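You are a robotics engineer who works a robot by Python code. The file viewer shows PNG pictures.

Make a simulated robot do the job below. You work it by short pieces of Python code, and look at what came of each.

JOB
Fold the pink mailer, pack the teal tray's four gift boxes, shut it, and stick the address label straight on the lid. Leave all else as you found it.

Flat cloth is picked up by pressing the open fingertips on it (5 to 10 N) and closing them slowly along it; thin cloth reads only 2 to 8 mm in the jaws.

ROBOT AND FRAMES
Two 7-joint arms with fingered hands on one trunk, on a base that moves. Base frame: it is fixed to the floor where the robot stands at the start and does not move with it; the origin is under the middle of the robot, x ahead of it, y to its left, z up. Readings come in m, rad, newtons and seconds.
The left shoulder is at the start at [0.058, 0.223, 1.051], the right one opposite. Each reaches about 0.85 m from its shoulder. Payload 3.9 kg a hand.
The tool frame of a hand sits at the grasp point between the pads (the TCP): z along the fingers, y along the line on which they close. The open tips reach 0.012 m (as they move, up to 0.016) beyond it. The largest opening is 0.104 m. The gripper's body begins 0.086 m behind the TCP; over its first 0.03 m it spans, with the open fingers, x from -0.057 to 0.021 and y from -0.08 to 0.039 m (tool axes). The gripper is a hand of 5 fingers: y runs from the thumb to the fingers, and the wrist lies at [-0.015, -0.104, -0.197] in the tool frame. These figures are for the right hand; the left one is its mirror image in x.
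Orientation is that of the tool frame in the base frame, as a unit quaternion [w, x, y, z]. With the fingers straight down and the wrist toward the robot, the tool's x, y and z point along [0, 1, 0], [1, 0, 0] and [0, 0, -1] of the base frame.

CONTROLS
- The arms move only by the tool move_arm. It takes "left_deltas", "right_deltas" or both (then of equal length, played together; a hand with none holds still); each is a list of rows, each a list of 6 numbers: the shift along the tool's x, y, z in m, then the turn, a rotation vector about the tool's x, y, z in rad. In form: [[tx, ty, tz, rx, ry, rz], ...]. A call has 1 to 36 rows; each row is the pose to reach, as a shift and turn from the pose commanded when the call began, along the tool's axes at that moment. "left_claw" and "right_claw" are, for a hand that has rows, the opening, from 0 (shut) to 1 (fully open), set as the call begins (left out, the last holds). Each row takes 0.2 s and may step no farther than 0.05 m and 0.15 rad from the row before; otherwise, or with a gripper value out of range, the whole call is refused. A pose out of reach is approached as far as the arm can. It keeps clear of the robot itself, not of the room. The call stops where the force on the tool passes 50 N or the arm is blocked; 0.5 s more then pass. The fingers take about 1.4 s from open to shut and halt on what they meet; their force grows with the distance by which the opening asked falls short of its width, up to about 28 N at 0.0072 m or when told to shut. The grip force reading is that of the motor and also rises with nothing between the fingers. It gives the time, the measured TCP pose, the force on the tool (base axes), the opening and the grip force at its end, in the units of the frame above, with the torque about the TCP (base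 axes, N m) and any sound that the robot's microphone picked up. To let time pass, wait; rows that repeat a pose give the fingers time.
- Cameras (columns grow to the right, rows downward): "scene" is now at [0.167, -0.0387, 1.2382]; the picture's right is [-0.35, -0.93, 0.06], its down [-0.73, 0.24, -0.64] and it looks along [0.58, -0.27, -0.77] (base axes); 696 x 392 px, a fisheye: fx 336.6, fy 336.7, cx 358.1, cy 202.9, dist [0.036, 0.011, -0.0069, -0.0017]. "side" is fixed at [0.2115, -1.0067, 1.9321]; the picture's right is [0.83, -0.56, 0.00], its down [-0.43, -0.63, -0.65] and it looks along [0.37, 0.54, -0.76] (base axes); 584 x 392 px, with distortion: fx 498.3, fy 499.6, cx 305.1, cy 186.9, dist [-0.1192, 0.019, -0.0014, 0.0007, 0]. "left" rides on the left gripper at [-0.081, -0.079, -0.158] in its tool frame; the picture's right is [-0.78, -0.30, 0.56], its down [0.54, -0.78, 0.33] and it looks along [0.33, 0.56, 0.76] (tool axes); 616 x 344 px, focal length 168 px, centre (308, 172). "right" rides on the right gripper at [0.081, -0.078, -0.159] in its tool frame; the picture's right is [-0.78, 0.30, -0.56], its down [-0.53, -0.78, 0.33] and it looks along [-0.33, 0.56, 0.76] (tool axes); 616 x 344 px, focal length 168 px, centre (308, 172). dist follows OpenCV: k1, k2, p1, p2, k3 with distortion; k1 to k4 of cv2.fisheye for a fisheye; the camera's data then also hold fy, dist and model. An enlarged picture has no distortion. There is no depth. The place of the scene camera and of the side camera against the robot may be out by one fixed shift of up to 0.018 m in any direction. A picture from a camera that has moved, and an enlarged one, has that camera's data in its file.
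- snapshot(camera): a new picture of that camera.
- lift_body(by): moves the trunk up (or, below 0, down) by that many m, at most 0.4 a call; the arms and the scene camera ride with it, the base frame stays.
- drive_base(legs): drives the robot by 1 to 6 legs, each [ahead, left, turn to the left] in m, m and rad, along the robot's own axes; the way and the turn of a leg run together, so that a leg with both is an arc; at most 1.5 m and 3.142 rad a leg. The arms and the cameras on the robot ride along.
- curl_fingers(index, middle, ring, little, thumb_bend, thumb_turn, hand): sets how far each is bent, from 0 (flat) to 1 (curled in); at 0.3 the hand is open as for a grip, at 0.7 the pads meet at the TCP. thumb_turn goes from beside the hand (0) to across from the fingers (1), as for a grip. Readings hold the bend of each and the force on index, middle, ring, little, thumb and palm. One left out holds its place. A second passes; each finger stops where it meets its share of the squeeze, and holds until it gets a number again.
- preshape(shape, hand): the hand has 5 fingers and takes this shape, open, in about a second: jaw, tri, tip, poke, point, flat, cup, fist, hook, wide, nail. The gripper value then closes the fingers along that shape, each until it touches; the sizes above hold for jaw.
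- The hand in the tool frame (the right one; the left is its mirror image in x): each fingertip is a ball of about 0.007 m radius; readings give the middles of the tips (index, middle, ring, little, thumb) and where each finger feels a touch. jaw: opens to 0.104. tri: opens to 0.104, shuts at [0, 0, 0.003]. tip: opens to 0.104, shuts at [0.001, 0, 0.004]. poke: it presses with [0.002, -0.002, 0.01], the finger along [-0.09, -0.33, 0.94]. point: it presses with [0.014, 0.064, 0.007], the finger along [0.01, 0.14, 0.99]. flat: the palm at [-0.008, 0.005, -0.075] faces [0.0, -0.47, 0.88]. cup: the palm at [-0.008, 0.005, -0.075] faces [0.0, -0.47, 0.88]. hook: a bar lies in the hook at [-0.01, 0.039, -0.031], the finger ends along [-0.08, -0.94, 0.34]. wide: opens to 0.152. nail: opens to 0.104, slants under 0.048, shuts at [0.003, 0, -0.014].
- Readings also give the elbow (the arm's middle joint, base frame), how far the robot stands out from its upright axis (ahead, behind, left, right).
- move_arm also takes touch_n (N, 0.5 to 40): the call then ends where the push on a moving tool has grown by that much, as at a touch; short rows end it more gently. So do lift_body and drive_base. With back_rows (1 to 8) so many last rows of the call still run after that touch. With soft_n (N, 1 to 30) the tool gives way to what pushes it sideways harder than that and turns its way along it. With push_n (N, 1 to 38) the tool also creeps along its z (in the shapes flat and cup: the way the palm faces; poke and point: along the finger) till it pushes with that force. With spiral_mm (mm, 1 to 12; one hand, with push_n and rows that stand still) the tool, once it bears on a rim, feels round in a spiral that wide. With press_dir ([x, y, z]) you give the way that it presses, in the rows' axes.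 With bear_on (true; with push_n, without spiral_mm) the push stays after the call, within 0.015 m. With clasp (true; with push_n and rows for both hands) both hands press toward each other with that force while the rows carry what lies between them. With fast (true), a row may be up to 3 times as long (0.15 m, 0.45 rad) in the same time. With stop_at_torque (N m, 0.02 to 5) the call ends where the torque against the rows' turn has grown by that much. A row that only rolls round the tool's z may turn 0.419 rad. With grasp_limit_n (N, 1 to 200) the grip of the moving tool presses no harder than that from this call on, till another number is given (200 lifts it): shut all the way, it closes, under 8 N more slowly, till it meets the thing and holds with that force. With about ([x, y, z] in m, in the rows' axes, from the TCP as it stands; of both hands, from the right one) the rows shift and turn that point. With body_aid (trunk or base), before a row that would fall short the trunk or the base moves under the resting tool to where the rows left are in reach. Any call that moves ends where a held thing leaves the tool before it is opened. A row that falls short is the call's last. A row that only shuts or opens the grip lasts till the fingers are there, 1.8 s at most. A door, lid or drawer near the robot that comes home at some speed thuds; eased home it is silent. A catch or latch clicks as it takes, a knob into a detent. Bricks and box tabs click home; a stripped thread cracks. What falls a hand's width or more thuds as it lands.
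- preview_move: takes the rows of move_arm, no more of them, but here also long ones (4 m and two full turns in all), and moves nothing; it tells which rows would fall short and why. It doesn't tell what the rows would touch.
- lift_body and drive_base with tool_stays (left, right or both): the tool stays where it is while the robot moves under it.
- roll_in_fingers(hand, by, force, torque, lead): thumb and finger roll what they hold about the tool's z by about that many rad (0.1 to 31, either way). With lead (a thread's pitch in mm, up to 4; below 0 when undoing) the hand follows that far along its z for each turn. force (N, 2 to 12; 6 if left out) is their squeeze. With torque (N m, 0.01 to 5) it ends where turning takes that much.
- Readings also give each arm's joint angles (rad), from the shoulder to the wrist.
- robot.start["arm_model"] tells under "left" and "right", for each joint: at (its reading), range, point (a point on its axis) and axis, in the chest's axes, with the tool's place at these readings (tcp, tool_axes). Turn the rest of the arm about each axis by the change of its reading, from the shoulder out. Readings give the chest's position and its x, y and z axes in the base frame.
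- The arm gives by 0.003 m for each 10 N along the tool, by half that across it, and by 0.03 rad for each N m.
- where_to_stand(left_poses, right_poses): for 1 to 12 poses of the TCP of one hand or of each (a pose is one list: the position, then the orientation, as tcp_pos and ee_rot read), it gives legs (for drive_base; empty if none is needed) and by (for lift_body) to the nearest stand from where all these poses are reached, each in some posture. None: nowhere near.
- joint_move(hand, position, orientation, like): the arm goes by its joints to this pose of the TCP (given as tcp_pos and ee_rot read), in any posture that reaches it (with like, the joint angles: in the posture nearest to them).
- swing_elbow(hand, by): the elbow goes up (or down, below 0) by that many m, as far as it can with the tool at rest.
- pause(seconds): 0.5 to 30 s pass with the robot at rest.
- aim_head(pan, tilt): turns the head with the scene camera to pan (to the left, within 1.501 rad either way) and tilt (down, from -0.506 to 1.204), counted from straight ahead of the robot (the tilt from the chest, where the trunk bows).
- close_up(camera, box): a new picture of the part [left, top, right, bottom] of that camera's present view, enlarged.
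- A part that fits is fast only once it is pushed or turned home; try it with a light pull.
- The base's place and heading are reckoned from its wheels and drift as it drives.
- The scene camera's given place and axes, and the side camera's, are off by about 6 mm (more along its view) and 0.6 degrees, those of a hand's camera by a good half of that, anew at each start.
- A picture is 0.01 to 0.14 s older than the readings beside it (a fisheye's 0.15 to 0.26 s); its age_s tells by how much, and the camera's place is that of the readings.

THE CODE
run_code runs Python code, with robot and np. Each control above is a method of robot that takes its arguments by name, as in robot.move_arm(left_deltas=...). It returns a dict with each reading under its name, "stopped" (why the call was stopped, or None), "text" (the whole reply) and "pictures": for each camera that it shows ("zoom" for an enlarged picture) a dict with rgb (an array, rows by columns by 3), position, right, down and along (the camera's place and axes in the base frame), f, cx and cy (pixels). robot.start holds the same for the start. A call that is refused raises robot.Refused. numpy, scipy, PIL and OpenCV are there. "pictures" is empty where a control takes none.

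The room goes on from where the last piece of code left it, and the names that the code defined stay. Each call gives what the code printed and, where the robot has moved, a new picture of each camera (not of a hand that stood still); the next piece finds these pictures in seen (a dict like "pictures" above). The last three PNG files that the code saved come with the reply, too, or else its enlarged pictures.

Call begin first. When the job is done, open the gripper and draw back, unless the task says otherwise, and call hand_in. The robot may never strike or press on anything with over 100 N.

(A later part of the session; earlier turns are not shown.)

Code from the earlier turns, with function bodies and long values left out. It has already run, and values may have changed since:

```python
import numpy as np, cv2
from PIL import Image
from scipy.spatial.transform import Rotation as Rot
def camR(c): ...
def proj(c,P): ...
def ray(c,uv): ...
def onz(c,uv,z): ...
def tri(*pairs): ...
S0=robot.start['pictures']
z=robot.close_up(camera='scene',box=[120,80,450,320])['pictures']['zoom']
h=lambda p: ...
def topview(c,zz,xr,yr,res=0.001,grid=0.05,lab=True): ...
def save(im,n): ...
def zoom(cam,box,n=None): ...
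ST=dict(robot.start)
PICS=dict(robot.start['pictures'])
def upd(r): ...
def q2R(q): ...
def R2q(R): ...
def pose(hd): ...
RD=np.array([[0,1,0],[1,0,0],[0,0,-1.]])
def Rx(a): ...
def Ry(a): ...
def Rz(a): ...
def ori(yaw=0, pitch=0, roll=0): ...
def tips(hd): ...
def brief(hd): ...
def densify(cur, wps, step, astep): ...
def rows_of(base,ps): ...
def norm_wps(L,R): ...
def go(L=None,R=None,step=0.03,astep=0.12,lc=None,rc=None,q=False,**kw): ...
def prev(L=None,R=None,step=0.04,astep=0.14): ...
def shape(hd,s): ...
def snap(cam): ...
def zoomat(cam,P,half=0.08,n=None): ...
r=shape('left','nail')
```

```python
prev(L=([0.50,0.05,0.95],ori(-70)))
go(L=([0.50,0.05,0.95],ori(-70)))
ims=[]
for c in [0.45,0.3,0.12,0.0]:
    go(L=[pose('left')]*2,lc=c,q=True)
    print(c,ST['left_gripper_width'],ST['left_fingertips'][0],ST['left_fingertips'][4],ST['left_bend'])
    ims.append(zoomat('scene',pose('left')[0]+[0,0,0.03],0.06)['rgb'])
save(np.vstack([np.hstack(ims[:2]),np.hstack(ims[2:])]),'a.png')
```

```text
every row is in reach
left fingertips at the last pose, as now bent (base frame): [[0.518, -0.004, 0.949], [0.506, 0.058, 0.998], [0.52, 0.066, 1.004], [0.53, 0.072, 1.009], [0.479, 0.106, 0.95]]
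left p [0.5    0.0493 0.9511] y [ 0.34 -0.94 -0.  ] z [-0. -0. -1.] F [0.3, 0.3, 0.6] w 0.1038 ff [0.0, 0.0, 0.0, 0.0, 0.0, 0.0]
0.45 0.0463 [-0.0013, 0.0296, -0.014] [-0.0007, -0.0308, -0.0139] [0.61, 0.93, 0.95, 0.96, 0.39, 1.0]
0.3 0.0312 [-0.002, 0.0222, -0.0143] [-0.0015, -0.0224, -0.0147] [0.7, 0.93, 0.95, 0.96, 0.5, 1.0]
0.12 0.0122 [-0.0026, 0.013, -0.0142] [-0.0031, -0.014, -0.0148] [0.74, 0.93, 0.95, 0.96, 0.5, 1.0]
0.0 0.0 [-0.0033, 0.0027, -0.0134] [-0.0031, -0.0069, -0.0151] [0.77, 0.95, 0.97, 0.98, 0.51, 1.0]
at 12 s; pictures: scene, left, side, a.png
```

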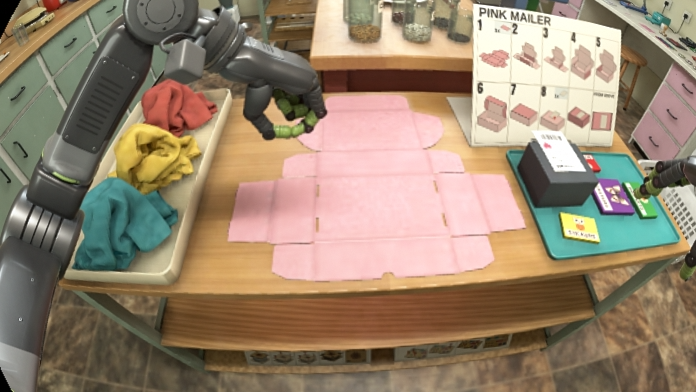

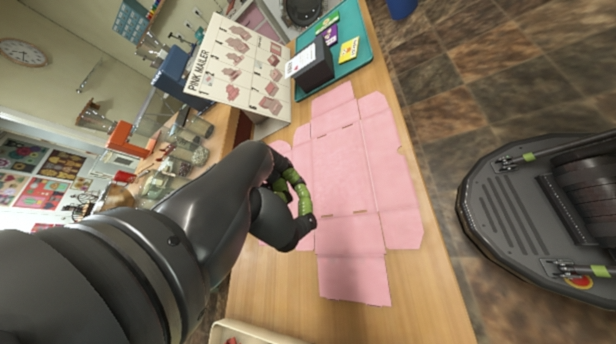

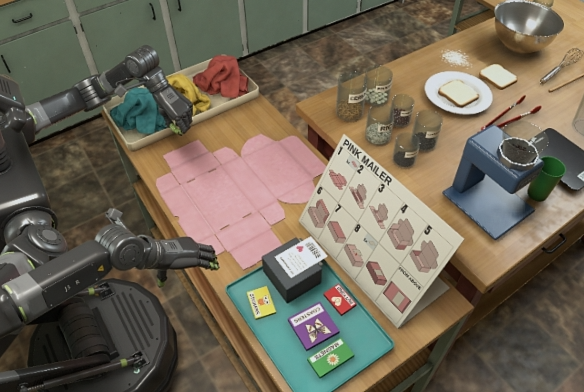

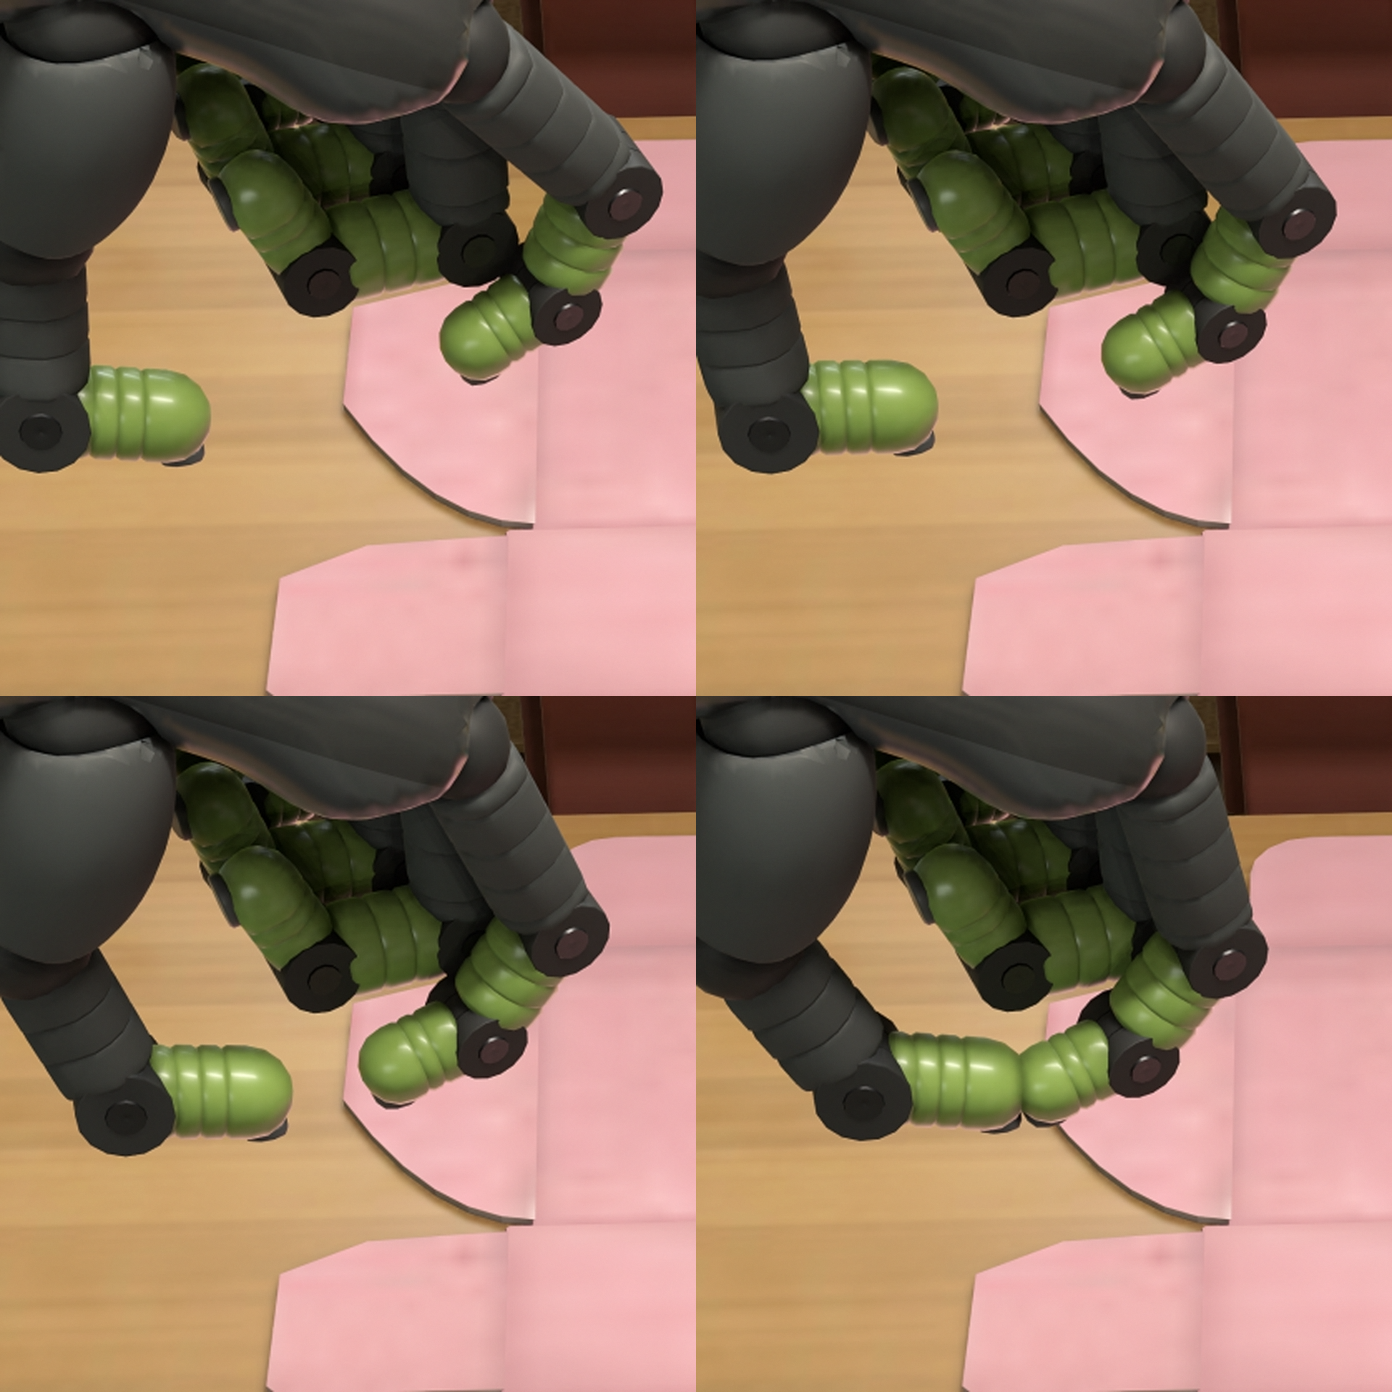

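```python
go(L=[pose('left')]*2,lc=1.0,q=True)
ims=[]
for s in ['jaw','poke','point','flat','hook','wide']:
    shape('left',s)
    print(s,ST['left_gripper_width'],ST['left_fingertips'],ST['left_bend'])
    ims.append(cv2.resize(zoomat('scene',pose('left')[0]+[0,0,0.05],0.11)['rgb'],(520,520),interpolation=cv2.INTER_AREA))
save(np.vstack([np.hstack(ims[:3]),np.hstack(ims[3:])]),'a.png')
shape('left','jaw')
```

```text
jaw 0.0935 [[-0.0058, 0.0569, 0.0027], [0.0109, 0.0519, 0.0037], [0.0275, 0.05, 0.0021], [0.0433, 0.0484, -0.015], [0.0001, -0.0588, 0.0026]] [0.31, 0.36, 0.37, 0.41, 0.34, 0.97]
poke 0.0 [[-0.0019, 0.0025, 0.0036], [0.0094, -0.0029, -0.0451], [0.0252, -0.007, -0.0516], [0.0382, -0.0093, -0.056], [-0.0118, 0.0003, -0.0379]] [0.7, 0.91, 0.93, 0.93, 1.0, 0.92]
point 0.0 [[-0.0133, 0.0601, 0.0022], [0.0088, -0.0085, -0.0521], [0.0246, -0.0108, -0.0558], [0.0374, -0.0106, -0.0613], [-0.0176, 0.033, -0.0267]] [0.28, 0.96, 0.96, 0.96, 1.0, 0.59]
flat 0.0 [[-0.0118, 0.0943, -0.023], [0.0111, 0.1015, -0.0149], [0.0323, 0.0911, -0.0171], [0.0528, 0.0657, -0.0266], [-0.041, 0.0559, -0.047]] [0.0, 0.03, 0.06, 0.19, 0.34, 0.18]
hook 0.0398 [[-0.0081, 0.0343, -0.0153], [0.0092, 0.0384, -0.0094], [0.0281, 0.0339, -0.0146], [0.0489, 0.0267, -0.0277], [-0.0485, 0.0493, -0.041]] [0.58, 0.51, 0.54, 0.61, 0.76, 0.09]
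wide 0.1279 [[-0.0056, 0.0812, -0.014], [0.0103, 0.0786, -0.0118], [0.0281, 0.0789, -0.0149], [0.0468, 0.0753, -0.0351], [-0.0068, -0.0764, -0.0088]] [0.16, 0.18, 0.16, 0.03, 0.03, 0.79]
at 26 s; pictures: scene, left, side, a.png
```

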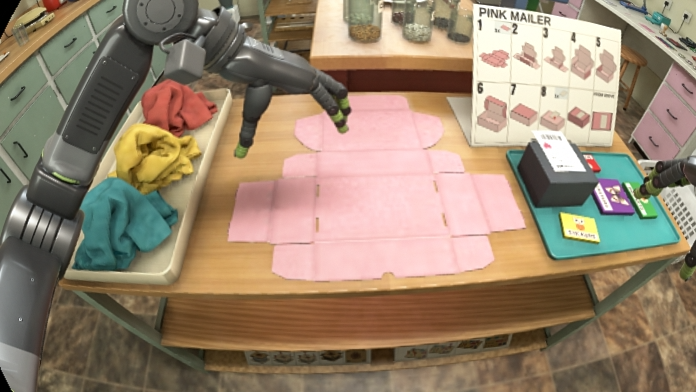

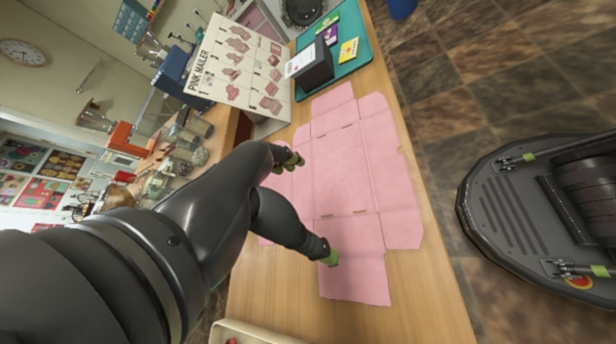

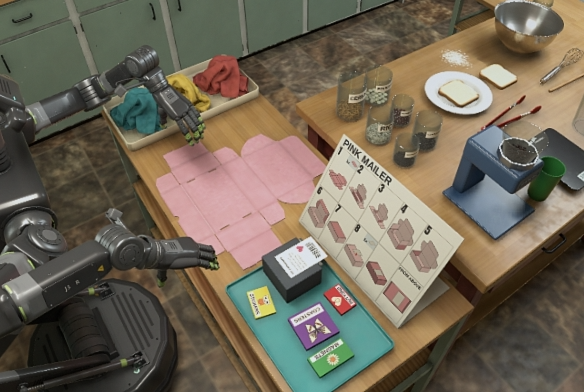

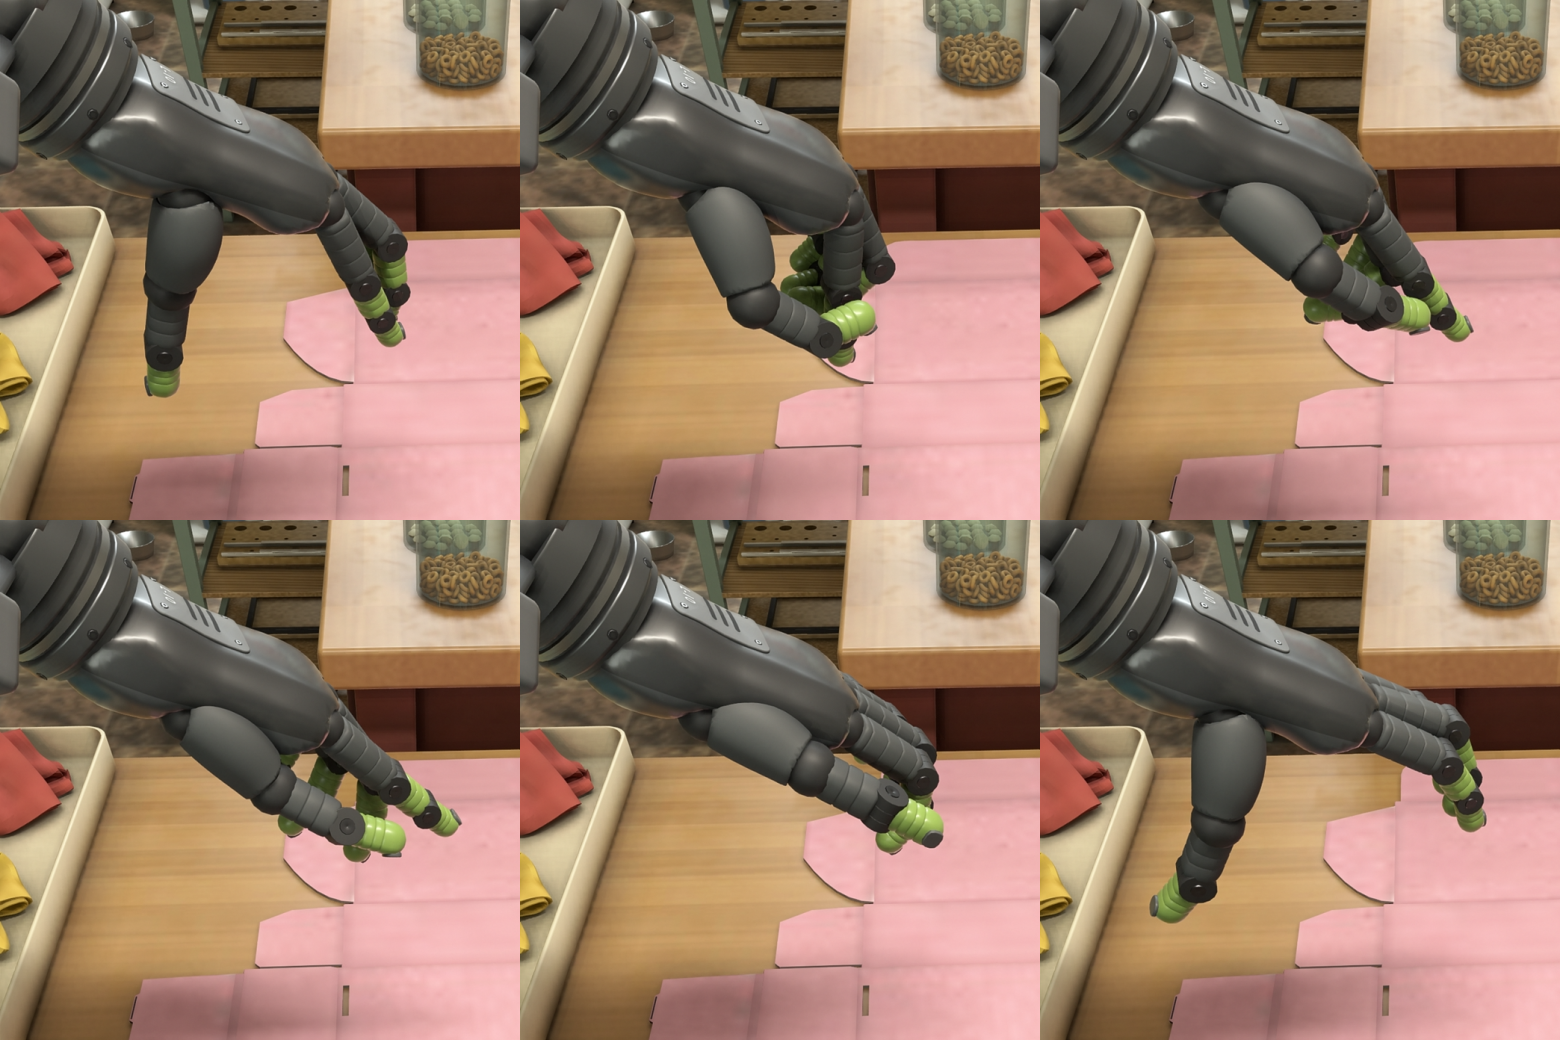

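```python
CAL=[]
def grab(cams):
    upd(robot.pause(seconds=0.5))
    for cam in cams:
        c=dict(snap(cam)); c['name']=cam; CAL.append(c)
shape('left','fist'); 
grab(['left'])
for p,o in [([0.55,0.10,0.93],ori(-40)),([0.55,0.08,0.93],ori(0)),([0.66,0.05,0.93],ori(0)),([0.62,0.10,0.95],ori(-80)),([0.50,0.12,0.93],ori(-20,-10)),([0.45,0.30,1.02],ori(-20))]:
    go(L=(p,o)); grab(['left'])
shape('right','fist')
prev(R=[([0.45,-0.25,0.98],ori(20)),([0.55,-0.2,0.95],ori(40)),([0.6,-0.15,0.95],ori(80)),([0.6,-0.15,0.95],ori(0))])
```

```text
left p [0.5485 0.1005 0.9322] y [ 0.76 -0.64  0.  ] z [ 0. -0. -1.] F [0.9, -0.5, -0.1] w 0.0002 ff [0.0, 0.0, 0.1, 0.1, 0.0, 0.1]
left p [0.5522 0.0801 0.9304] y [1. 0. 0.] z [ 0. -0. -1.] F [0.9, 0.5, -0.6] w 0.0002 ff [0.1, 0.0, 0.1, 0.1, 0.0, 0.0]
left p [0.6586 0.0516 0.9294] y [ 1. -0. -0.] z [-0. -0. -1.] F [0.1, 0.1, 0.3] w 0.0002 ff [0.0, 0.0, 0.0, 0.0, 0.0, 0.0]
left p [0.6207 0.0987 0.9503] y [ 0.17 -0.99 -0.  ] z [ 0.  0. -1.] F [0.5, 0.1, 0.4] w 0.0002 ff [0.0, 0.0, 0.0, 0.0, 0.0, 0.0]
left p [0.4967 0.1191 0.9273] y [ 0.93 -0.33 -0.17] z [-0.16  0.05 -0.98] F [-1.2, 0.7, -0.9] w 0.0002 ff [0.0, 0.1, 0.0, 0.0, 0.0, 0.0]
left p [0.4519 0.2998 1.0222] y [ 0.94 -0.34 -0.  ] z [-0.  0. -1.] F [-0.3, 0.4, -0.7] w 0.0002 ff [0.0, 0.0, 0.1, 0.1, 0.0, 0.1]
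every row is in reach
right fingertips at the last pose, as now bent (base frame): [[0.595, -0.145, 1.007], [0.593, -0.16, 1.006], [0.59, -0.175, 1.008], [0.589, -0.188, 1.011], [0.622, -0.129, 0.97]]
at 45 s; pictures: scene, right, left, side
```

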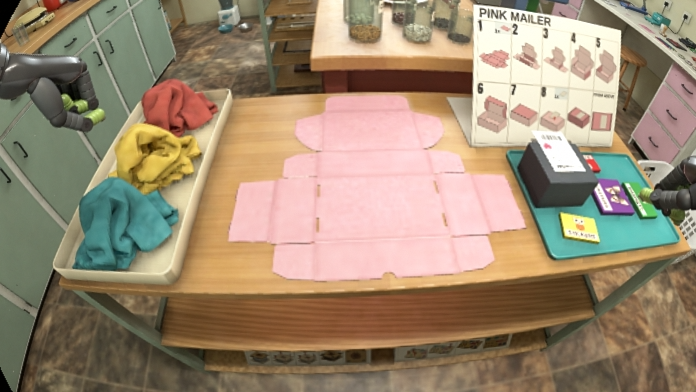

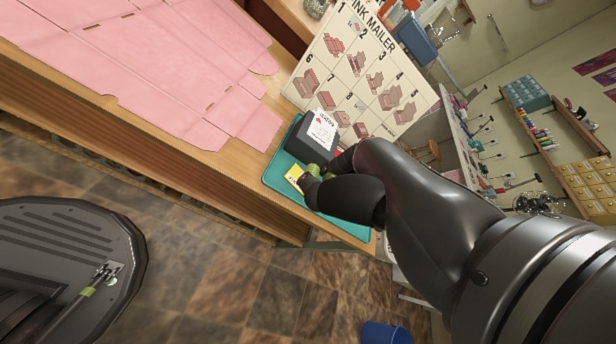

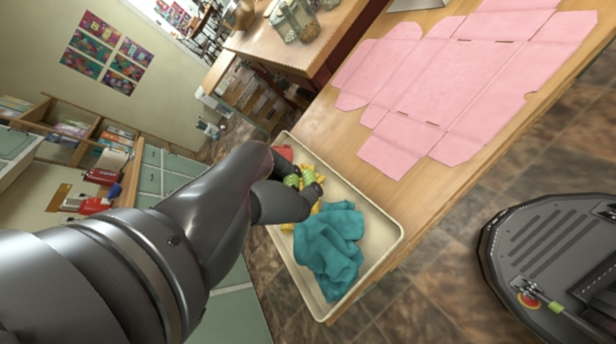

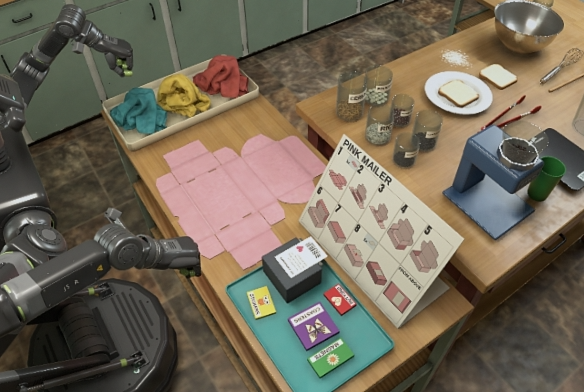

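```python
c=dict(zoom('scene',[215,75,540,295])); c['name']='scene'; CAL.append(c); ZS=c
c=dict(zoom('side',[140,120,340,280])); c['name']='side'; CAL.append(c)
grab(['right'])
for p,o in [([0.45,-0.25,0.98],ori(20)),([0.55,-0.22,0.94],ori(40)),([0.6,-0.2,0.95],ori(80)),([0.64,-0.18,0.94],ori(0)),([0.53,-0.2,0.93],ori(0))]:
    go(R=(p,o)); grab(['right'])
ims=[cv2.resize(topview(c,0.767,(0.36,0.92),(-0.36,0.22),0.001),None,fx=0.66,fy=0.66,interpolation=cv2.INTER_AREA) for c in CAL]
while len(ims)%4: ims.append(ims[0]*0)
save(np.vstack([np.hstack(ims[i:i+4]) for i in range(0,len(ims),4)]),'a.png')
```

```text
right p [ 0.4491 -0.2509  0.9774] y [0.94 0.34 0.  ] z [ 0.  0. -1.] F [-0.2, -0.1, 0.9] w 0.0001 ff [0.0, 0.0, 0.0, 0.1, 0.0, 0.0]
right p [ 0.5513 -0.2208  0.9445] y [ 0.77  0.64 -0.  ] z [-0. -0. -1.] F [-0.7, -0.5, 1.0] w 0.0001 ff [0.0, 0.0, 0.0, 0.1, 0.0, 0.0]
right p [ 0.6008 -0.1975  0.9482] y [ 0.17  0.99 -0.  ] z [-0.  0. -1.] F [-0.2, 0.4, 0.1] w 0.0001 ff [0.1, 0.0, 0.0, 0.1, 0.1, 0.0]
right p [ 0.6402 -0.1804  0.9426] y [1. 0. 0.] z [ 0. -0. -1.] F [0.1, -0.3, -1.0] w 0.0001 ff [0.0, 0.0, 0.0, 0.0, 0.1, 0.0]
right p [ 0.5307 -0.1998  0.9289] y [1. 0. 0.] z [ 0. -0. -1.] F [0.0, -0.7, -0.2] w 0.0001 ff [0.1, 0.0, 0.0, 0.0, 0.0, 0.0]
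at 58 s; pictures: scene, right, side, a.png
```

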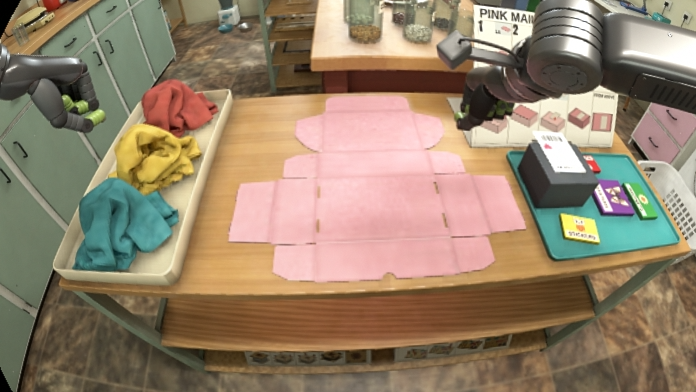

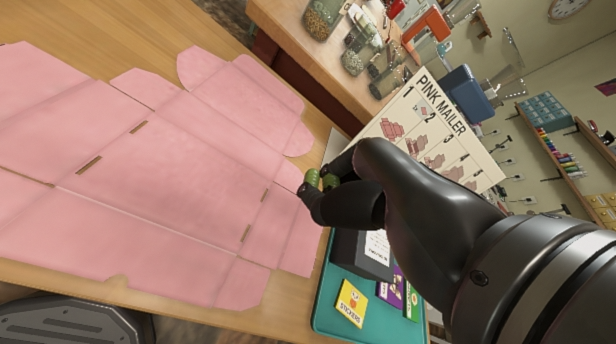

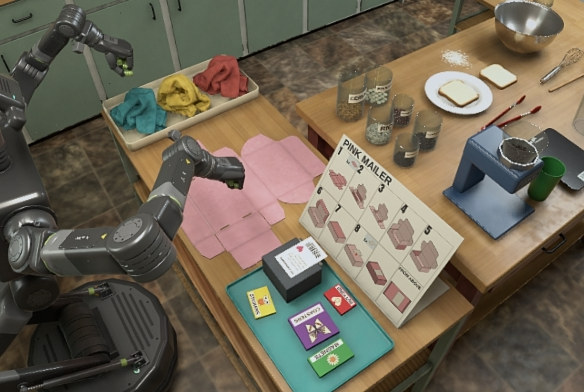

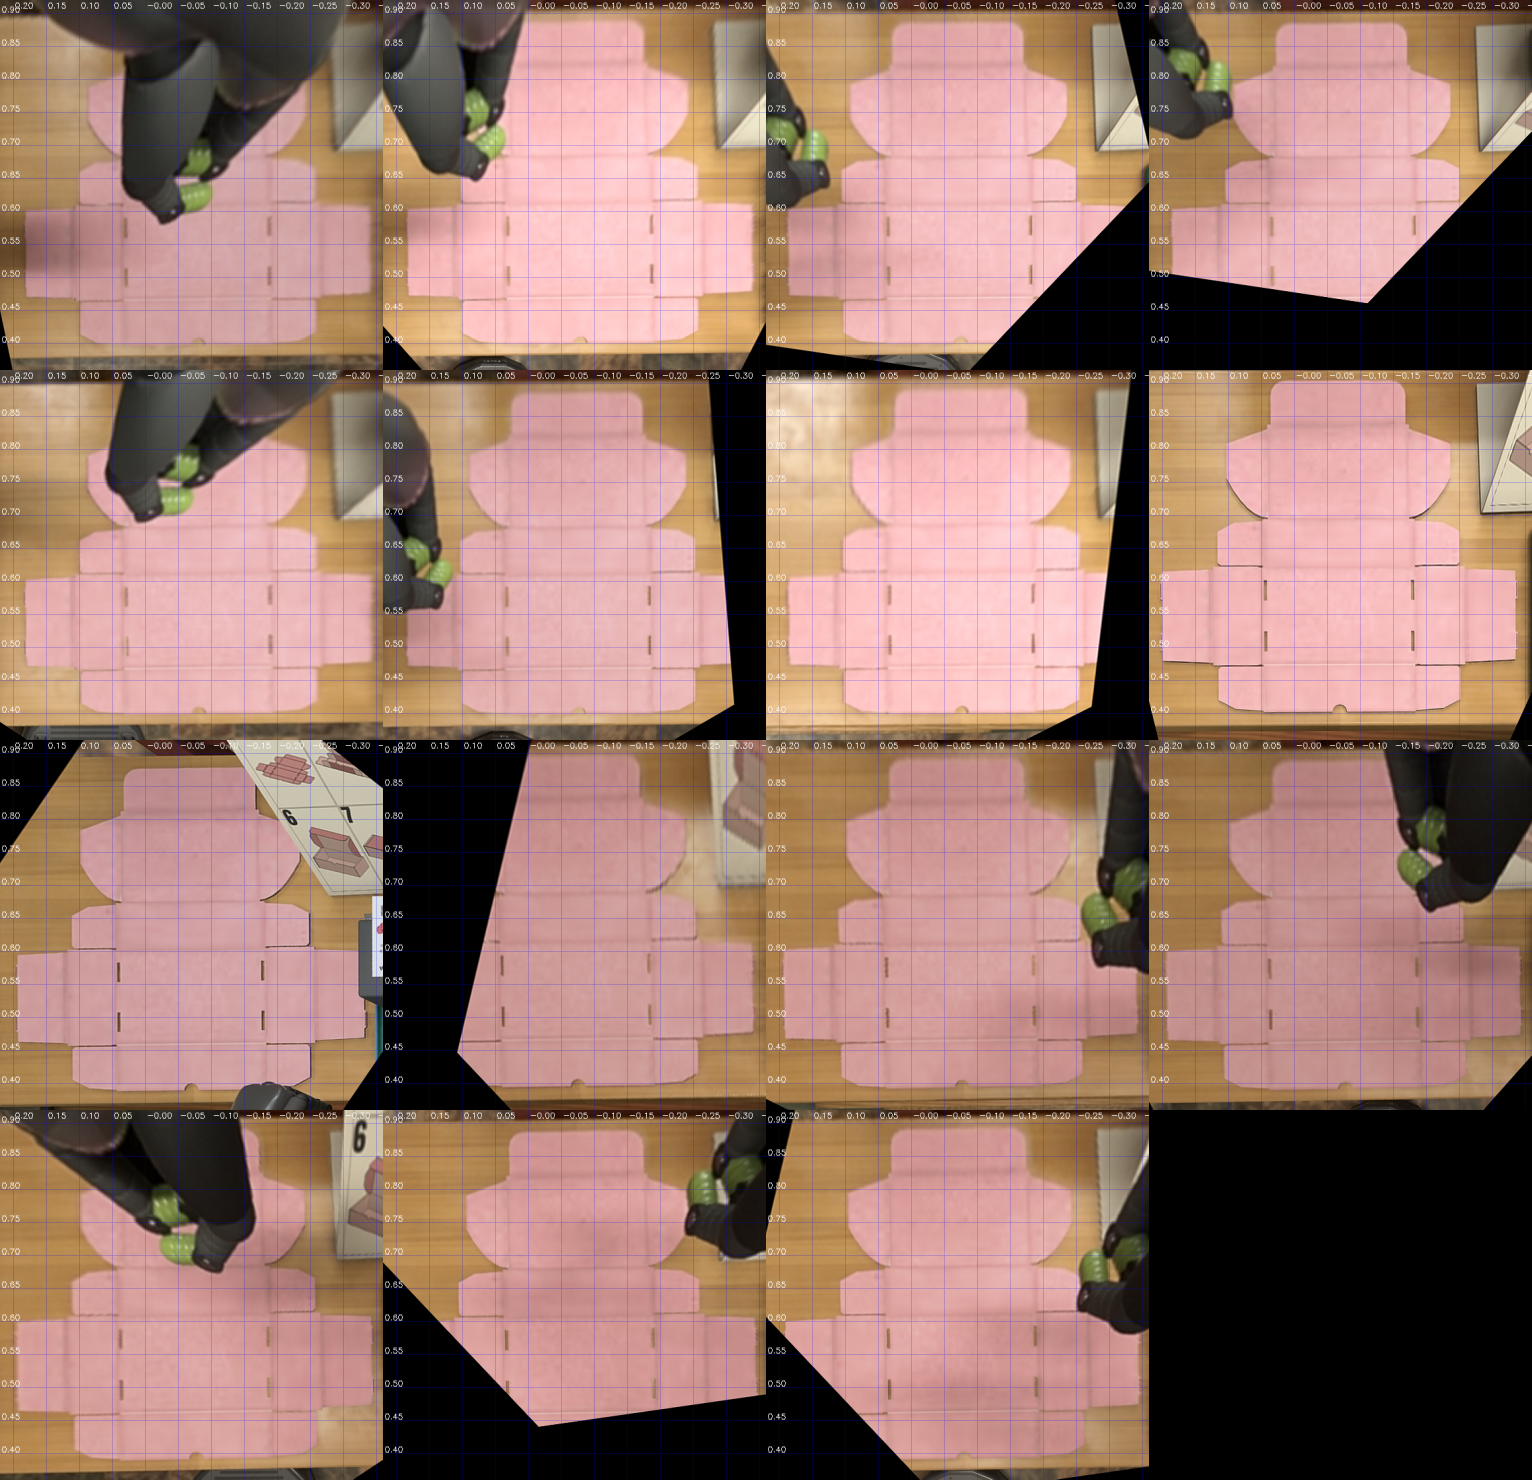

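```python
from scipy.optimize import least_squares
XR,YR,RES=(0.34,0.94),(-0.40,0.26),0.0005
def pink(im):
    f=im.astype(np.float32)+1; return np.clip((f[...,2]/f[...,0]-0.5)/0.2,0,1)*np.clip((f[...,0]/f[...,1]-1.08)/0.1,0,1)*np.clip((f[...,0]-80)/30,0,1)
T=topview(ZS,0.767,XR,YR,RES,grid=0); Tp=cv2.GaussianBlur(pink(T),(0,0),3)
# feature places in the scene top view
feat=[(0.587,0.046),(0.510,0.046),(0.588,-0.177),(0.511,-0.177),(0.615,0.202),(0.48,0.201),(0.617,-0.333),(0.482,-0.333),(0.41,0.105),(0.413,-0.238),(0.408,-0.067),(0.68,0.11),(0.685,-0.24),(0.808,0.104),(0.81,-0.234),(0.898,0.03),(0.898,-0.16),(0.835,0.042),(0.835,-0.172),(0.475,0.12),(0.475,-0.252),(0.62,0.122),(0.62,-0.252)]
w2p=lambda x,y:(int(round((XR[1]-x)/RES)),int(round((YR[1]-y)/RES)))
OBS=[];hw=44;sr=44
for ci,c in enumerate(CAL):
    I=topview(c,0.767,XR,YR,RES,grid=0); Ip=cv2.GaussianBlur(pink(I),(0,0),3 if c['name'] in('scene','side') else 1.5)
    dark=(I[...,0]<70)
    for fi,(x,y) in enumerate(feat):
        r0,c0=w2p(x,y); s=sr+(16 if c['name']=='side' else 0)
        if r0-hw<0: continue
        t=Tp[r0-hw:r0+hw+1,c0-hw:c0+hw+1]
        ra,ca=max(0,r0-hw-s),max(0,c0-hw-s)
        m=cv2.matchTemplate(Ip[ra:r0+hw+s+1,ca:c0+hw+s+1],t,cv2.TM_CCOEFF_NORMED)
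        _,sc,_,(j,i)=cv2.minMaxLoc(m); rr,cc=ra+i+hw,ca+j+hw
        if sc<(0.7 if fi<4 else 0.93) or (dark[rr-hw:rr+hw,cc-hw:cc+hw].mean()>0.01 and c['name'] in('left','right')): continue
        OBS.append((ci,fi,proj(c,[XR[1]-rr*RES,YR[1]-cc*RES,0.767])[0]))
print(len(OBS),[sum(o[0]==i for o in OBS) for i in range(len(CAL))])
names=['left','right','scene','side']
def corr(c,e,name=None):
    d=dict(c); Rm=camR(c); d['position']=np.array(c['position'])+e[:3]@Rm
    Rn=Rot.from_rotvec(e[3:6]).as_matrix().T@Rm; d['right'],d['down'],d['along']=Rn; return d
def resid(v):
    E={n:v[6*i:6*i+6] for i,n in enumerate(names)}; zt=v[24]; P=np.c_[v[25:].reshape(-1,2),np.full(len(feat),zt)]
    cs=[corr(c,E[c['name']]) for c in CAL]; pr=[proj(c,P) for c in cs]; out=[]
    for ci,fi,uv in OBS:
        c=cs[ci]; out+=list((pr[ci][fi]-uv)/c['f']*np.linalg.norm(P[fi]-c['position'])/0.001)
    for n in names:
        s=(0.003,0.005) if n in('left','right') else (0.012,0.01)
        out+=list(E[n][:3]/s[0])+list(E[n][3:]/s[1])
    return np.array(out)
sol=least_squares(resid,np.r_[np.zeros(24),0.767,np.array(feat).ravel()],loss='soft_l1',x_scale=0.01)
v=sol.x; ERR={n:v[6*i:6*i+6] for i,n in enumerate(names)}; print(ERR,v[24],np.median(np.abs(sol.fun)),np.percentile(np.abs(sol.fun),90))
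print(v[25:].reshape(-1,2))
```

```text
257 [15, 18, 17, 12, 16, 18, 18, 23, 22, 14, 19, 19, 17, 13, 16]
{'left': array([-0.0009, -0.0031, -0.0054, -0.0093,  0.0077,  0.0041]), 'right': array([-0.001 , -0.001 ,  0.0047, -0.0069, -0.0036,  0.0004]), 'scene': array([ 0.0105,  0.0061,  0.0039, -0.0045,  0.0005, -0.0058]), 'side': array([-0.002 ,  0.0021, -0.0049, -0.0001,  0.0069, -0.0056])} 0.767500903045644 0.568841378379297 1.868156485978067
[[ 0.5727  0.0342]
 [ 0.4985  0.0341]
 [ 0.5756 -0.1843]
 [ 0.5007 -0.185 ]
 [ 0.5997  0.1872]
 [ 0.4678  0.1862]
 [ 0.606  -0.3373]
 [ 0.4735 -0.3383]
 [ 0.4008  0.092 ]
 [ 0.4052 -0.2456]
 [ 0.3992 -0.0774]
 [ 0.6632  0.0975]
 [ 0.6705 -0.2463]
 [ 0.7887  0.0912]
 [ 0.8002 -0.2171]
 [ 0.8764  0.0201]
 [ 0.8774 -0.1664]
 [ 0.8148  0.0321]
 [ 0.8173 -0.1791]
 [ 0.4638  0.1069]
 [ 0.4663 -0.2594]
 [ 0.6053  0.1091]
 [ 0.6082 -0.2576]]
at 58 s; pictures: none, as the robot has not moved
```

```python
def snap(cam):
    r=robot.snapshot(camera=cam); c=corr(r['pictures'][cam],ERR[cam]); PICS[cam]=c; return c
def zoom(cam,box,n=None):
    r=robot.close_up(camera=cam,box=[int(b) for b in box]); c=corr(r['pictures']['zoom'],ERR[cam])
    if n: save(c['rgb'],n)
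    return c
def wait(s=0.5): return upd(robot.pause(seconds=s))
ZSc=corr(ZS,ERR['scene'])
save(topview(ZSc,0.7675,(0.36,0.90),(-0.36,0.22),0.0005,grid=0.02),'a.png')
shape('right','point'); wait(0.6); print(ST['right_fingertips'])
def tip_pose(hd,P,R,i=0,off=None):
    t=np.array(ST[hd+'_fingertips'][i]) if off is None else np.array(off)
    return (np.array(P,float)-R@t,R)
R0=ori(30,0)
go(R=tip_pose('right',[0.54,-0.11,0.80],R0))
print(tips('right'))
r=go(R=tip_pose('right',[0.54,-0.11,0.765],R0),step=0.002,touch_n=2.0)
r=wait(1.0); print(r['text']); print(tips('right'))
c=zoomat('scene',tips('right')[0],0.04)
im=c['rgb'].copy(); uv=proj(c,tips('right')[0])[0]; rad=0.007*c['f']/np.linalg.norm(tips('right')[0]-c['position'])
cv2.circle(im,tuple(int(round(x)) for x in uv),int(rad),(255,0,0),1); save(im,'b.png')
```

```text
[[0.013, 0.0625, -0.0002], [-0.0096, -0.0066, -0.0569], [-0.0244, -0.0097, -0.0626], [-0.0365, -0.0098, -0.0666], [0.018, 0.0317, -0.0265]]
right p [ 0.4881 -0.1567  0.7975] y [ 0.87  0.5  -0.  ] z [-0. -0. -1.] F [-0.9, -0.9, 0.1] w 0.0001 ff [0.0, 0.0, 0.0, 0.0, 0.0, 0.0]
[[ 0.5358 -0.1143  0.7975]
 [ 0.4873 -0.1683  0.8544]
 [ 0.492  -0.1826  0.8601]
 [ 0.498  -0.1932  0.8641]
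 [ 0.5066 -0.1266  0.824 ]]
STOPPED: stopped in row 17 (right hand): the force on the tool changed by as much as was asked; the commanded pose now lies on the row's line, as far along as the tool got
right p [ 0.4929 -0.1501  0.7678] y [0.87 0.5  0.  ] z [-0.  0. -1.] F [0.5, 0.4, 1.6] w 0.0959 ff [1.3, 0.0, 0.0, 0.1, 0.0, 0.0]
clock: 66.7
left_tcp_pos: [0.4535, 0.3002, 1.0202]
left_ee_rot: [-0.001, 0.819, 0.574, 0.0]
left_wrist_force: [-0.2, 0.3, -1.1]
left_mean force: [-0.15, -0.13, 0.17]
left_wrist_torque: [0.0, -0.03, 0.0]
left_gripper_width: 0.0002
left_gripper_force: 0.0
left_shape: fist
left_bend: [1.0, 1.0, 1.0, 1.0, 0.86, 0.85]
left_finger forces: [0.0, 0.0, 0.0, 0.1, 0.0, 0.1]
left_fingertips: [[-0.0049, -0.0055, -0.0588], [0.0093, -0.0077, -0.0566], [0.0246, -0.01, -0.0613], [0.0366, -0.0103, -0.0672], [-0.0199, 0.018, -0.0195]]
left_joint angles: [1.433, 1.134, -0.552, 2.025, 1.475, -1.71, 0.419]
left_elbow: [0.2078, 0.516, 1.0189]
right_tcp_pos: [0.4931, -0.15, 0.7681]
right_ee_rot: [-0.001, 0.5, 0.866, 0.001]
right_wrist_force: [1.1, 1.4, 2.4]
right_mean force: [0.5, -0.06, 1.89]
right_wrist_torque: [0.09, -0.1, 0.0]
right_gripper_width: 0.0
right_gripper_force: 0.1
right_shape: point
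right_bend: [0.29, 1.0, 1.0, 1.0, 0.98, 0.87]
right_finger forces: [1.9, 0.0, 0.0, 0.1, 0.0, 0.0]
right_fingertips: [[0.0135, 0.0635, 0.0008], [-0.0096, -0.0066, -0.0569], [-0.0244, -0.0097, -0.0626], [-0.0365, -0.0098, -0.0666], [0.0169, 0.031, -0.0266]]
right_touch: [[0.0144, 0.063, 0.0049], -, -, -, -]
right_joint angles: [-1.009, 2.36, 0.794, 2.061, 0.887, -0.585, 1.157]
right_elbow: [0.2888, -0.4444, 1.1269]
trunk travel left (down, up): [-0.172, 0.219]
robot x, y, heading: [0.0018, 0.0014, 0.003]
stands out: [0.551, 0.425, 0.595, 0.521]
chest position: [0.0222, 0.0005, 1.0534]
chest axes: [[0.985, -0.0001, -0.1723], [0.0, 1.0, -0.0007], [0.1723, 0.0007, 0.985]]
head pan, tilt: [-0.051, 0.721]
[[ 0.5413 -0.1066  0.7674]
 [ 0.4922 -0.1618  0.825 ]
 [ 0.4969 -0.1762  0.8306]
 [ 0.5029 -0.1867  0.8346]
 [ 0.5115 -0.1199  0.7948]]
at 67 s; pictures: scene, right, side, a.png, b.png
```

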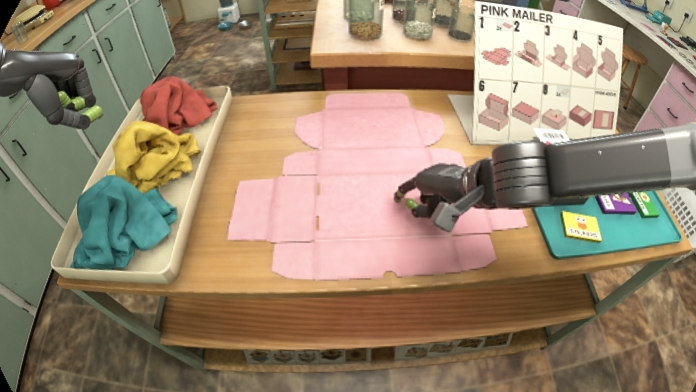

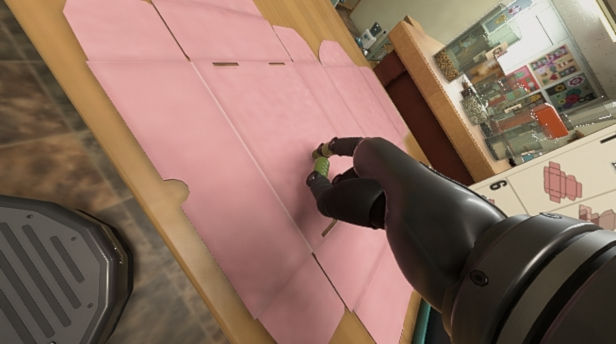

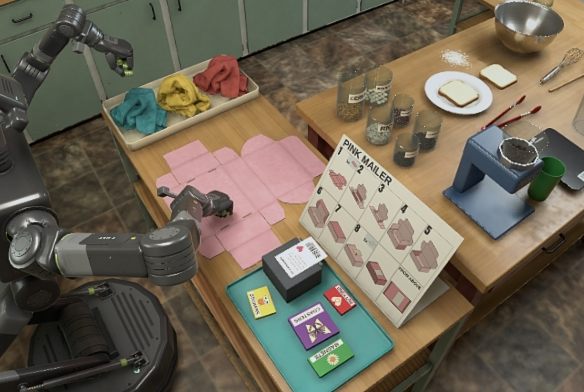

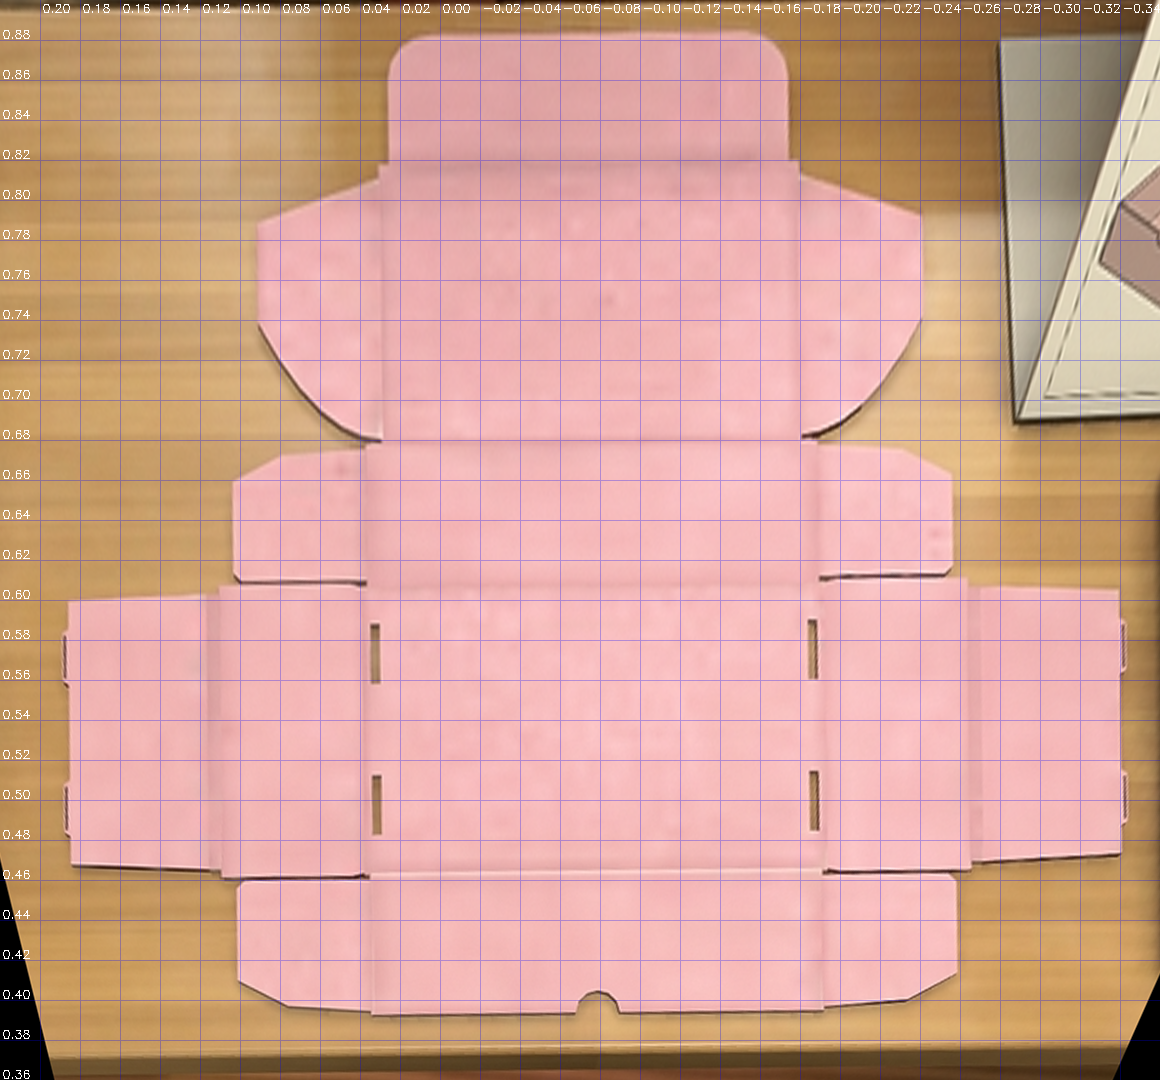

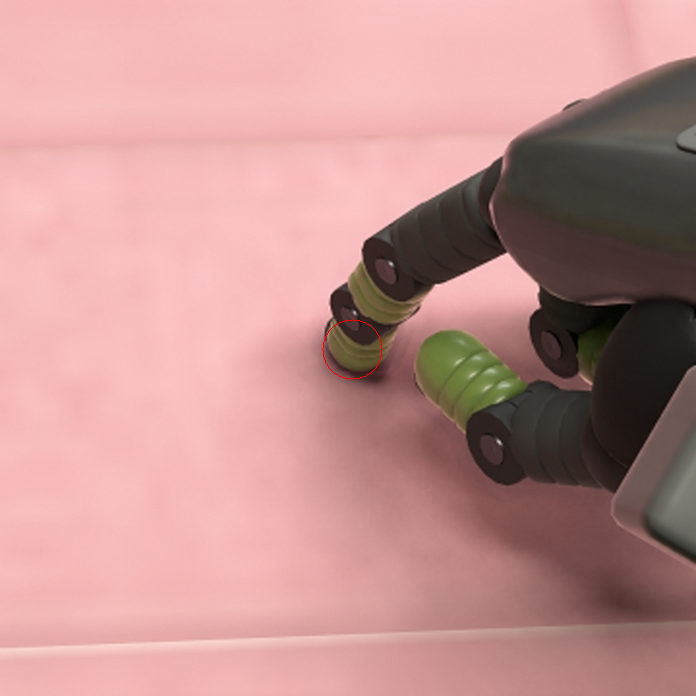

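```python
def rel(hd,d,n=1,hold=1,**kw):
    p,R=pose(hd); dd=R.T@np.array(d,float)
    rows=[[*(dd*(i+1)/n),0,0,0] for i in range(n)]; rows+= [rows[-1]]*hold
    r=upd(robot.move_arm(**{hd+'_deltas':[[float(x) for x in w] for w in rows]},**kw))
    if r['stopped']: print('STOPPED',r['stopped'])
    return r
for dz in [-0.001,-0.001,0.001,0.001,0.001,0.001,0.001,0.001,0.001]:
    r=rel('right',[0,0,dz],hold=3)
    print(dz,ST['right_tcp_pos'],tips('right')[0],r.get('right_mean force'),ST['right_finger forces'][0],r.get('right_touch'))
```

```text
-0.001 [0.493, -0.1504, 0.7678] [ 0.5412 -0.107   0.7674] [0.57, 0.84, 2.73] 2.0 [[0.0145, 0.0634, 0.0054], None, None, None, None]
-0.001 [0.4931, -0.1497, 0.7674] [ 0.5415 -0.1064  0.7671] [-0.06, -0.48, 3.29] 3.7 [[0.0144, 0.0648, 0.0058], None, None, None, None]
0.001 [0.4929, -0.15, 0.768] [ 0.5396 -0.1078  0.7678] [0.88, 0.53, 2.02] 1.4 [[0.0131, 0.0622, 0.0059], None, None, None, None]
0.001 [0.4925, -0.1501, 0.7698] [ 0.5382 -0.1072  0.7691] [0.3, 0.16, 2.64] 3.0 [[0.0139, 0.0611, 0.0059], None, None, None, None]
0.001 [0.4928, -0.1496, 0.7702] [ 0.5399 -0.1064  0.7699] [-0.09, -0.57, 0.69] 0.5 [[0.0141, 0.0628, 0.0058], None, None, None, None]
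0.001 [0.4913, -0.1504, 0.7703] [ 0.5384 -0.1072  0.77  ] [0.09, -0.4, 0.05] 0.0 None
0.001 [0.4936, -0.1519, 0.7709] [ 0.5407 -0.1088  0.7705] [-0.01, 0.16, -0.01] 0.0 None
0.001 [0.4934, -0.1498, 0.7727] [ 0.5405 -0.1066  0.7724] [-0.35, -0.13, -0.05] 0.0 None
0.001 [0.4936, -0.1504, 0.7735] [ 0.5407 -0.1073  0.7731] [-0.38, 0.05, -0.36] 0.0 None
at 75 s; pictures: scene, right, side
```

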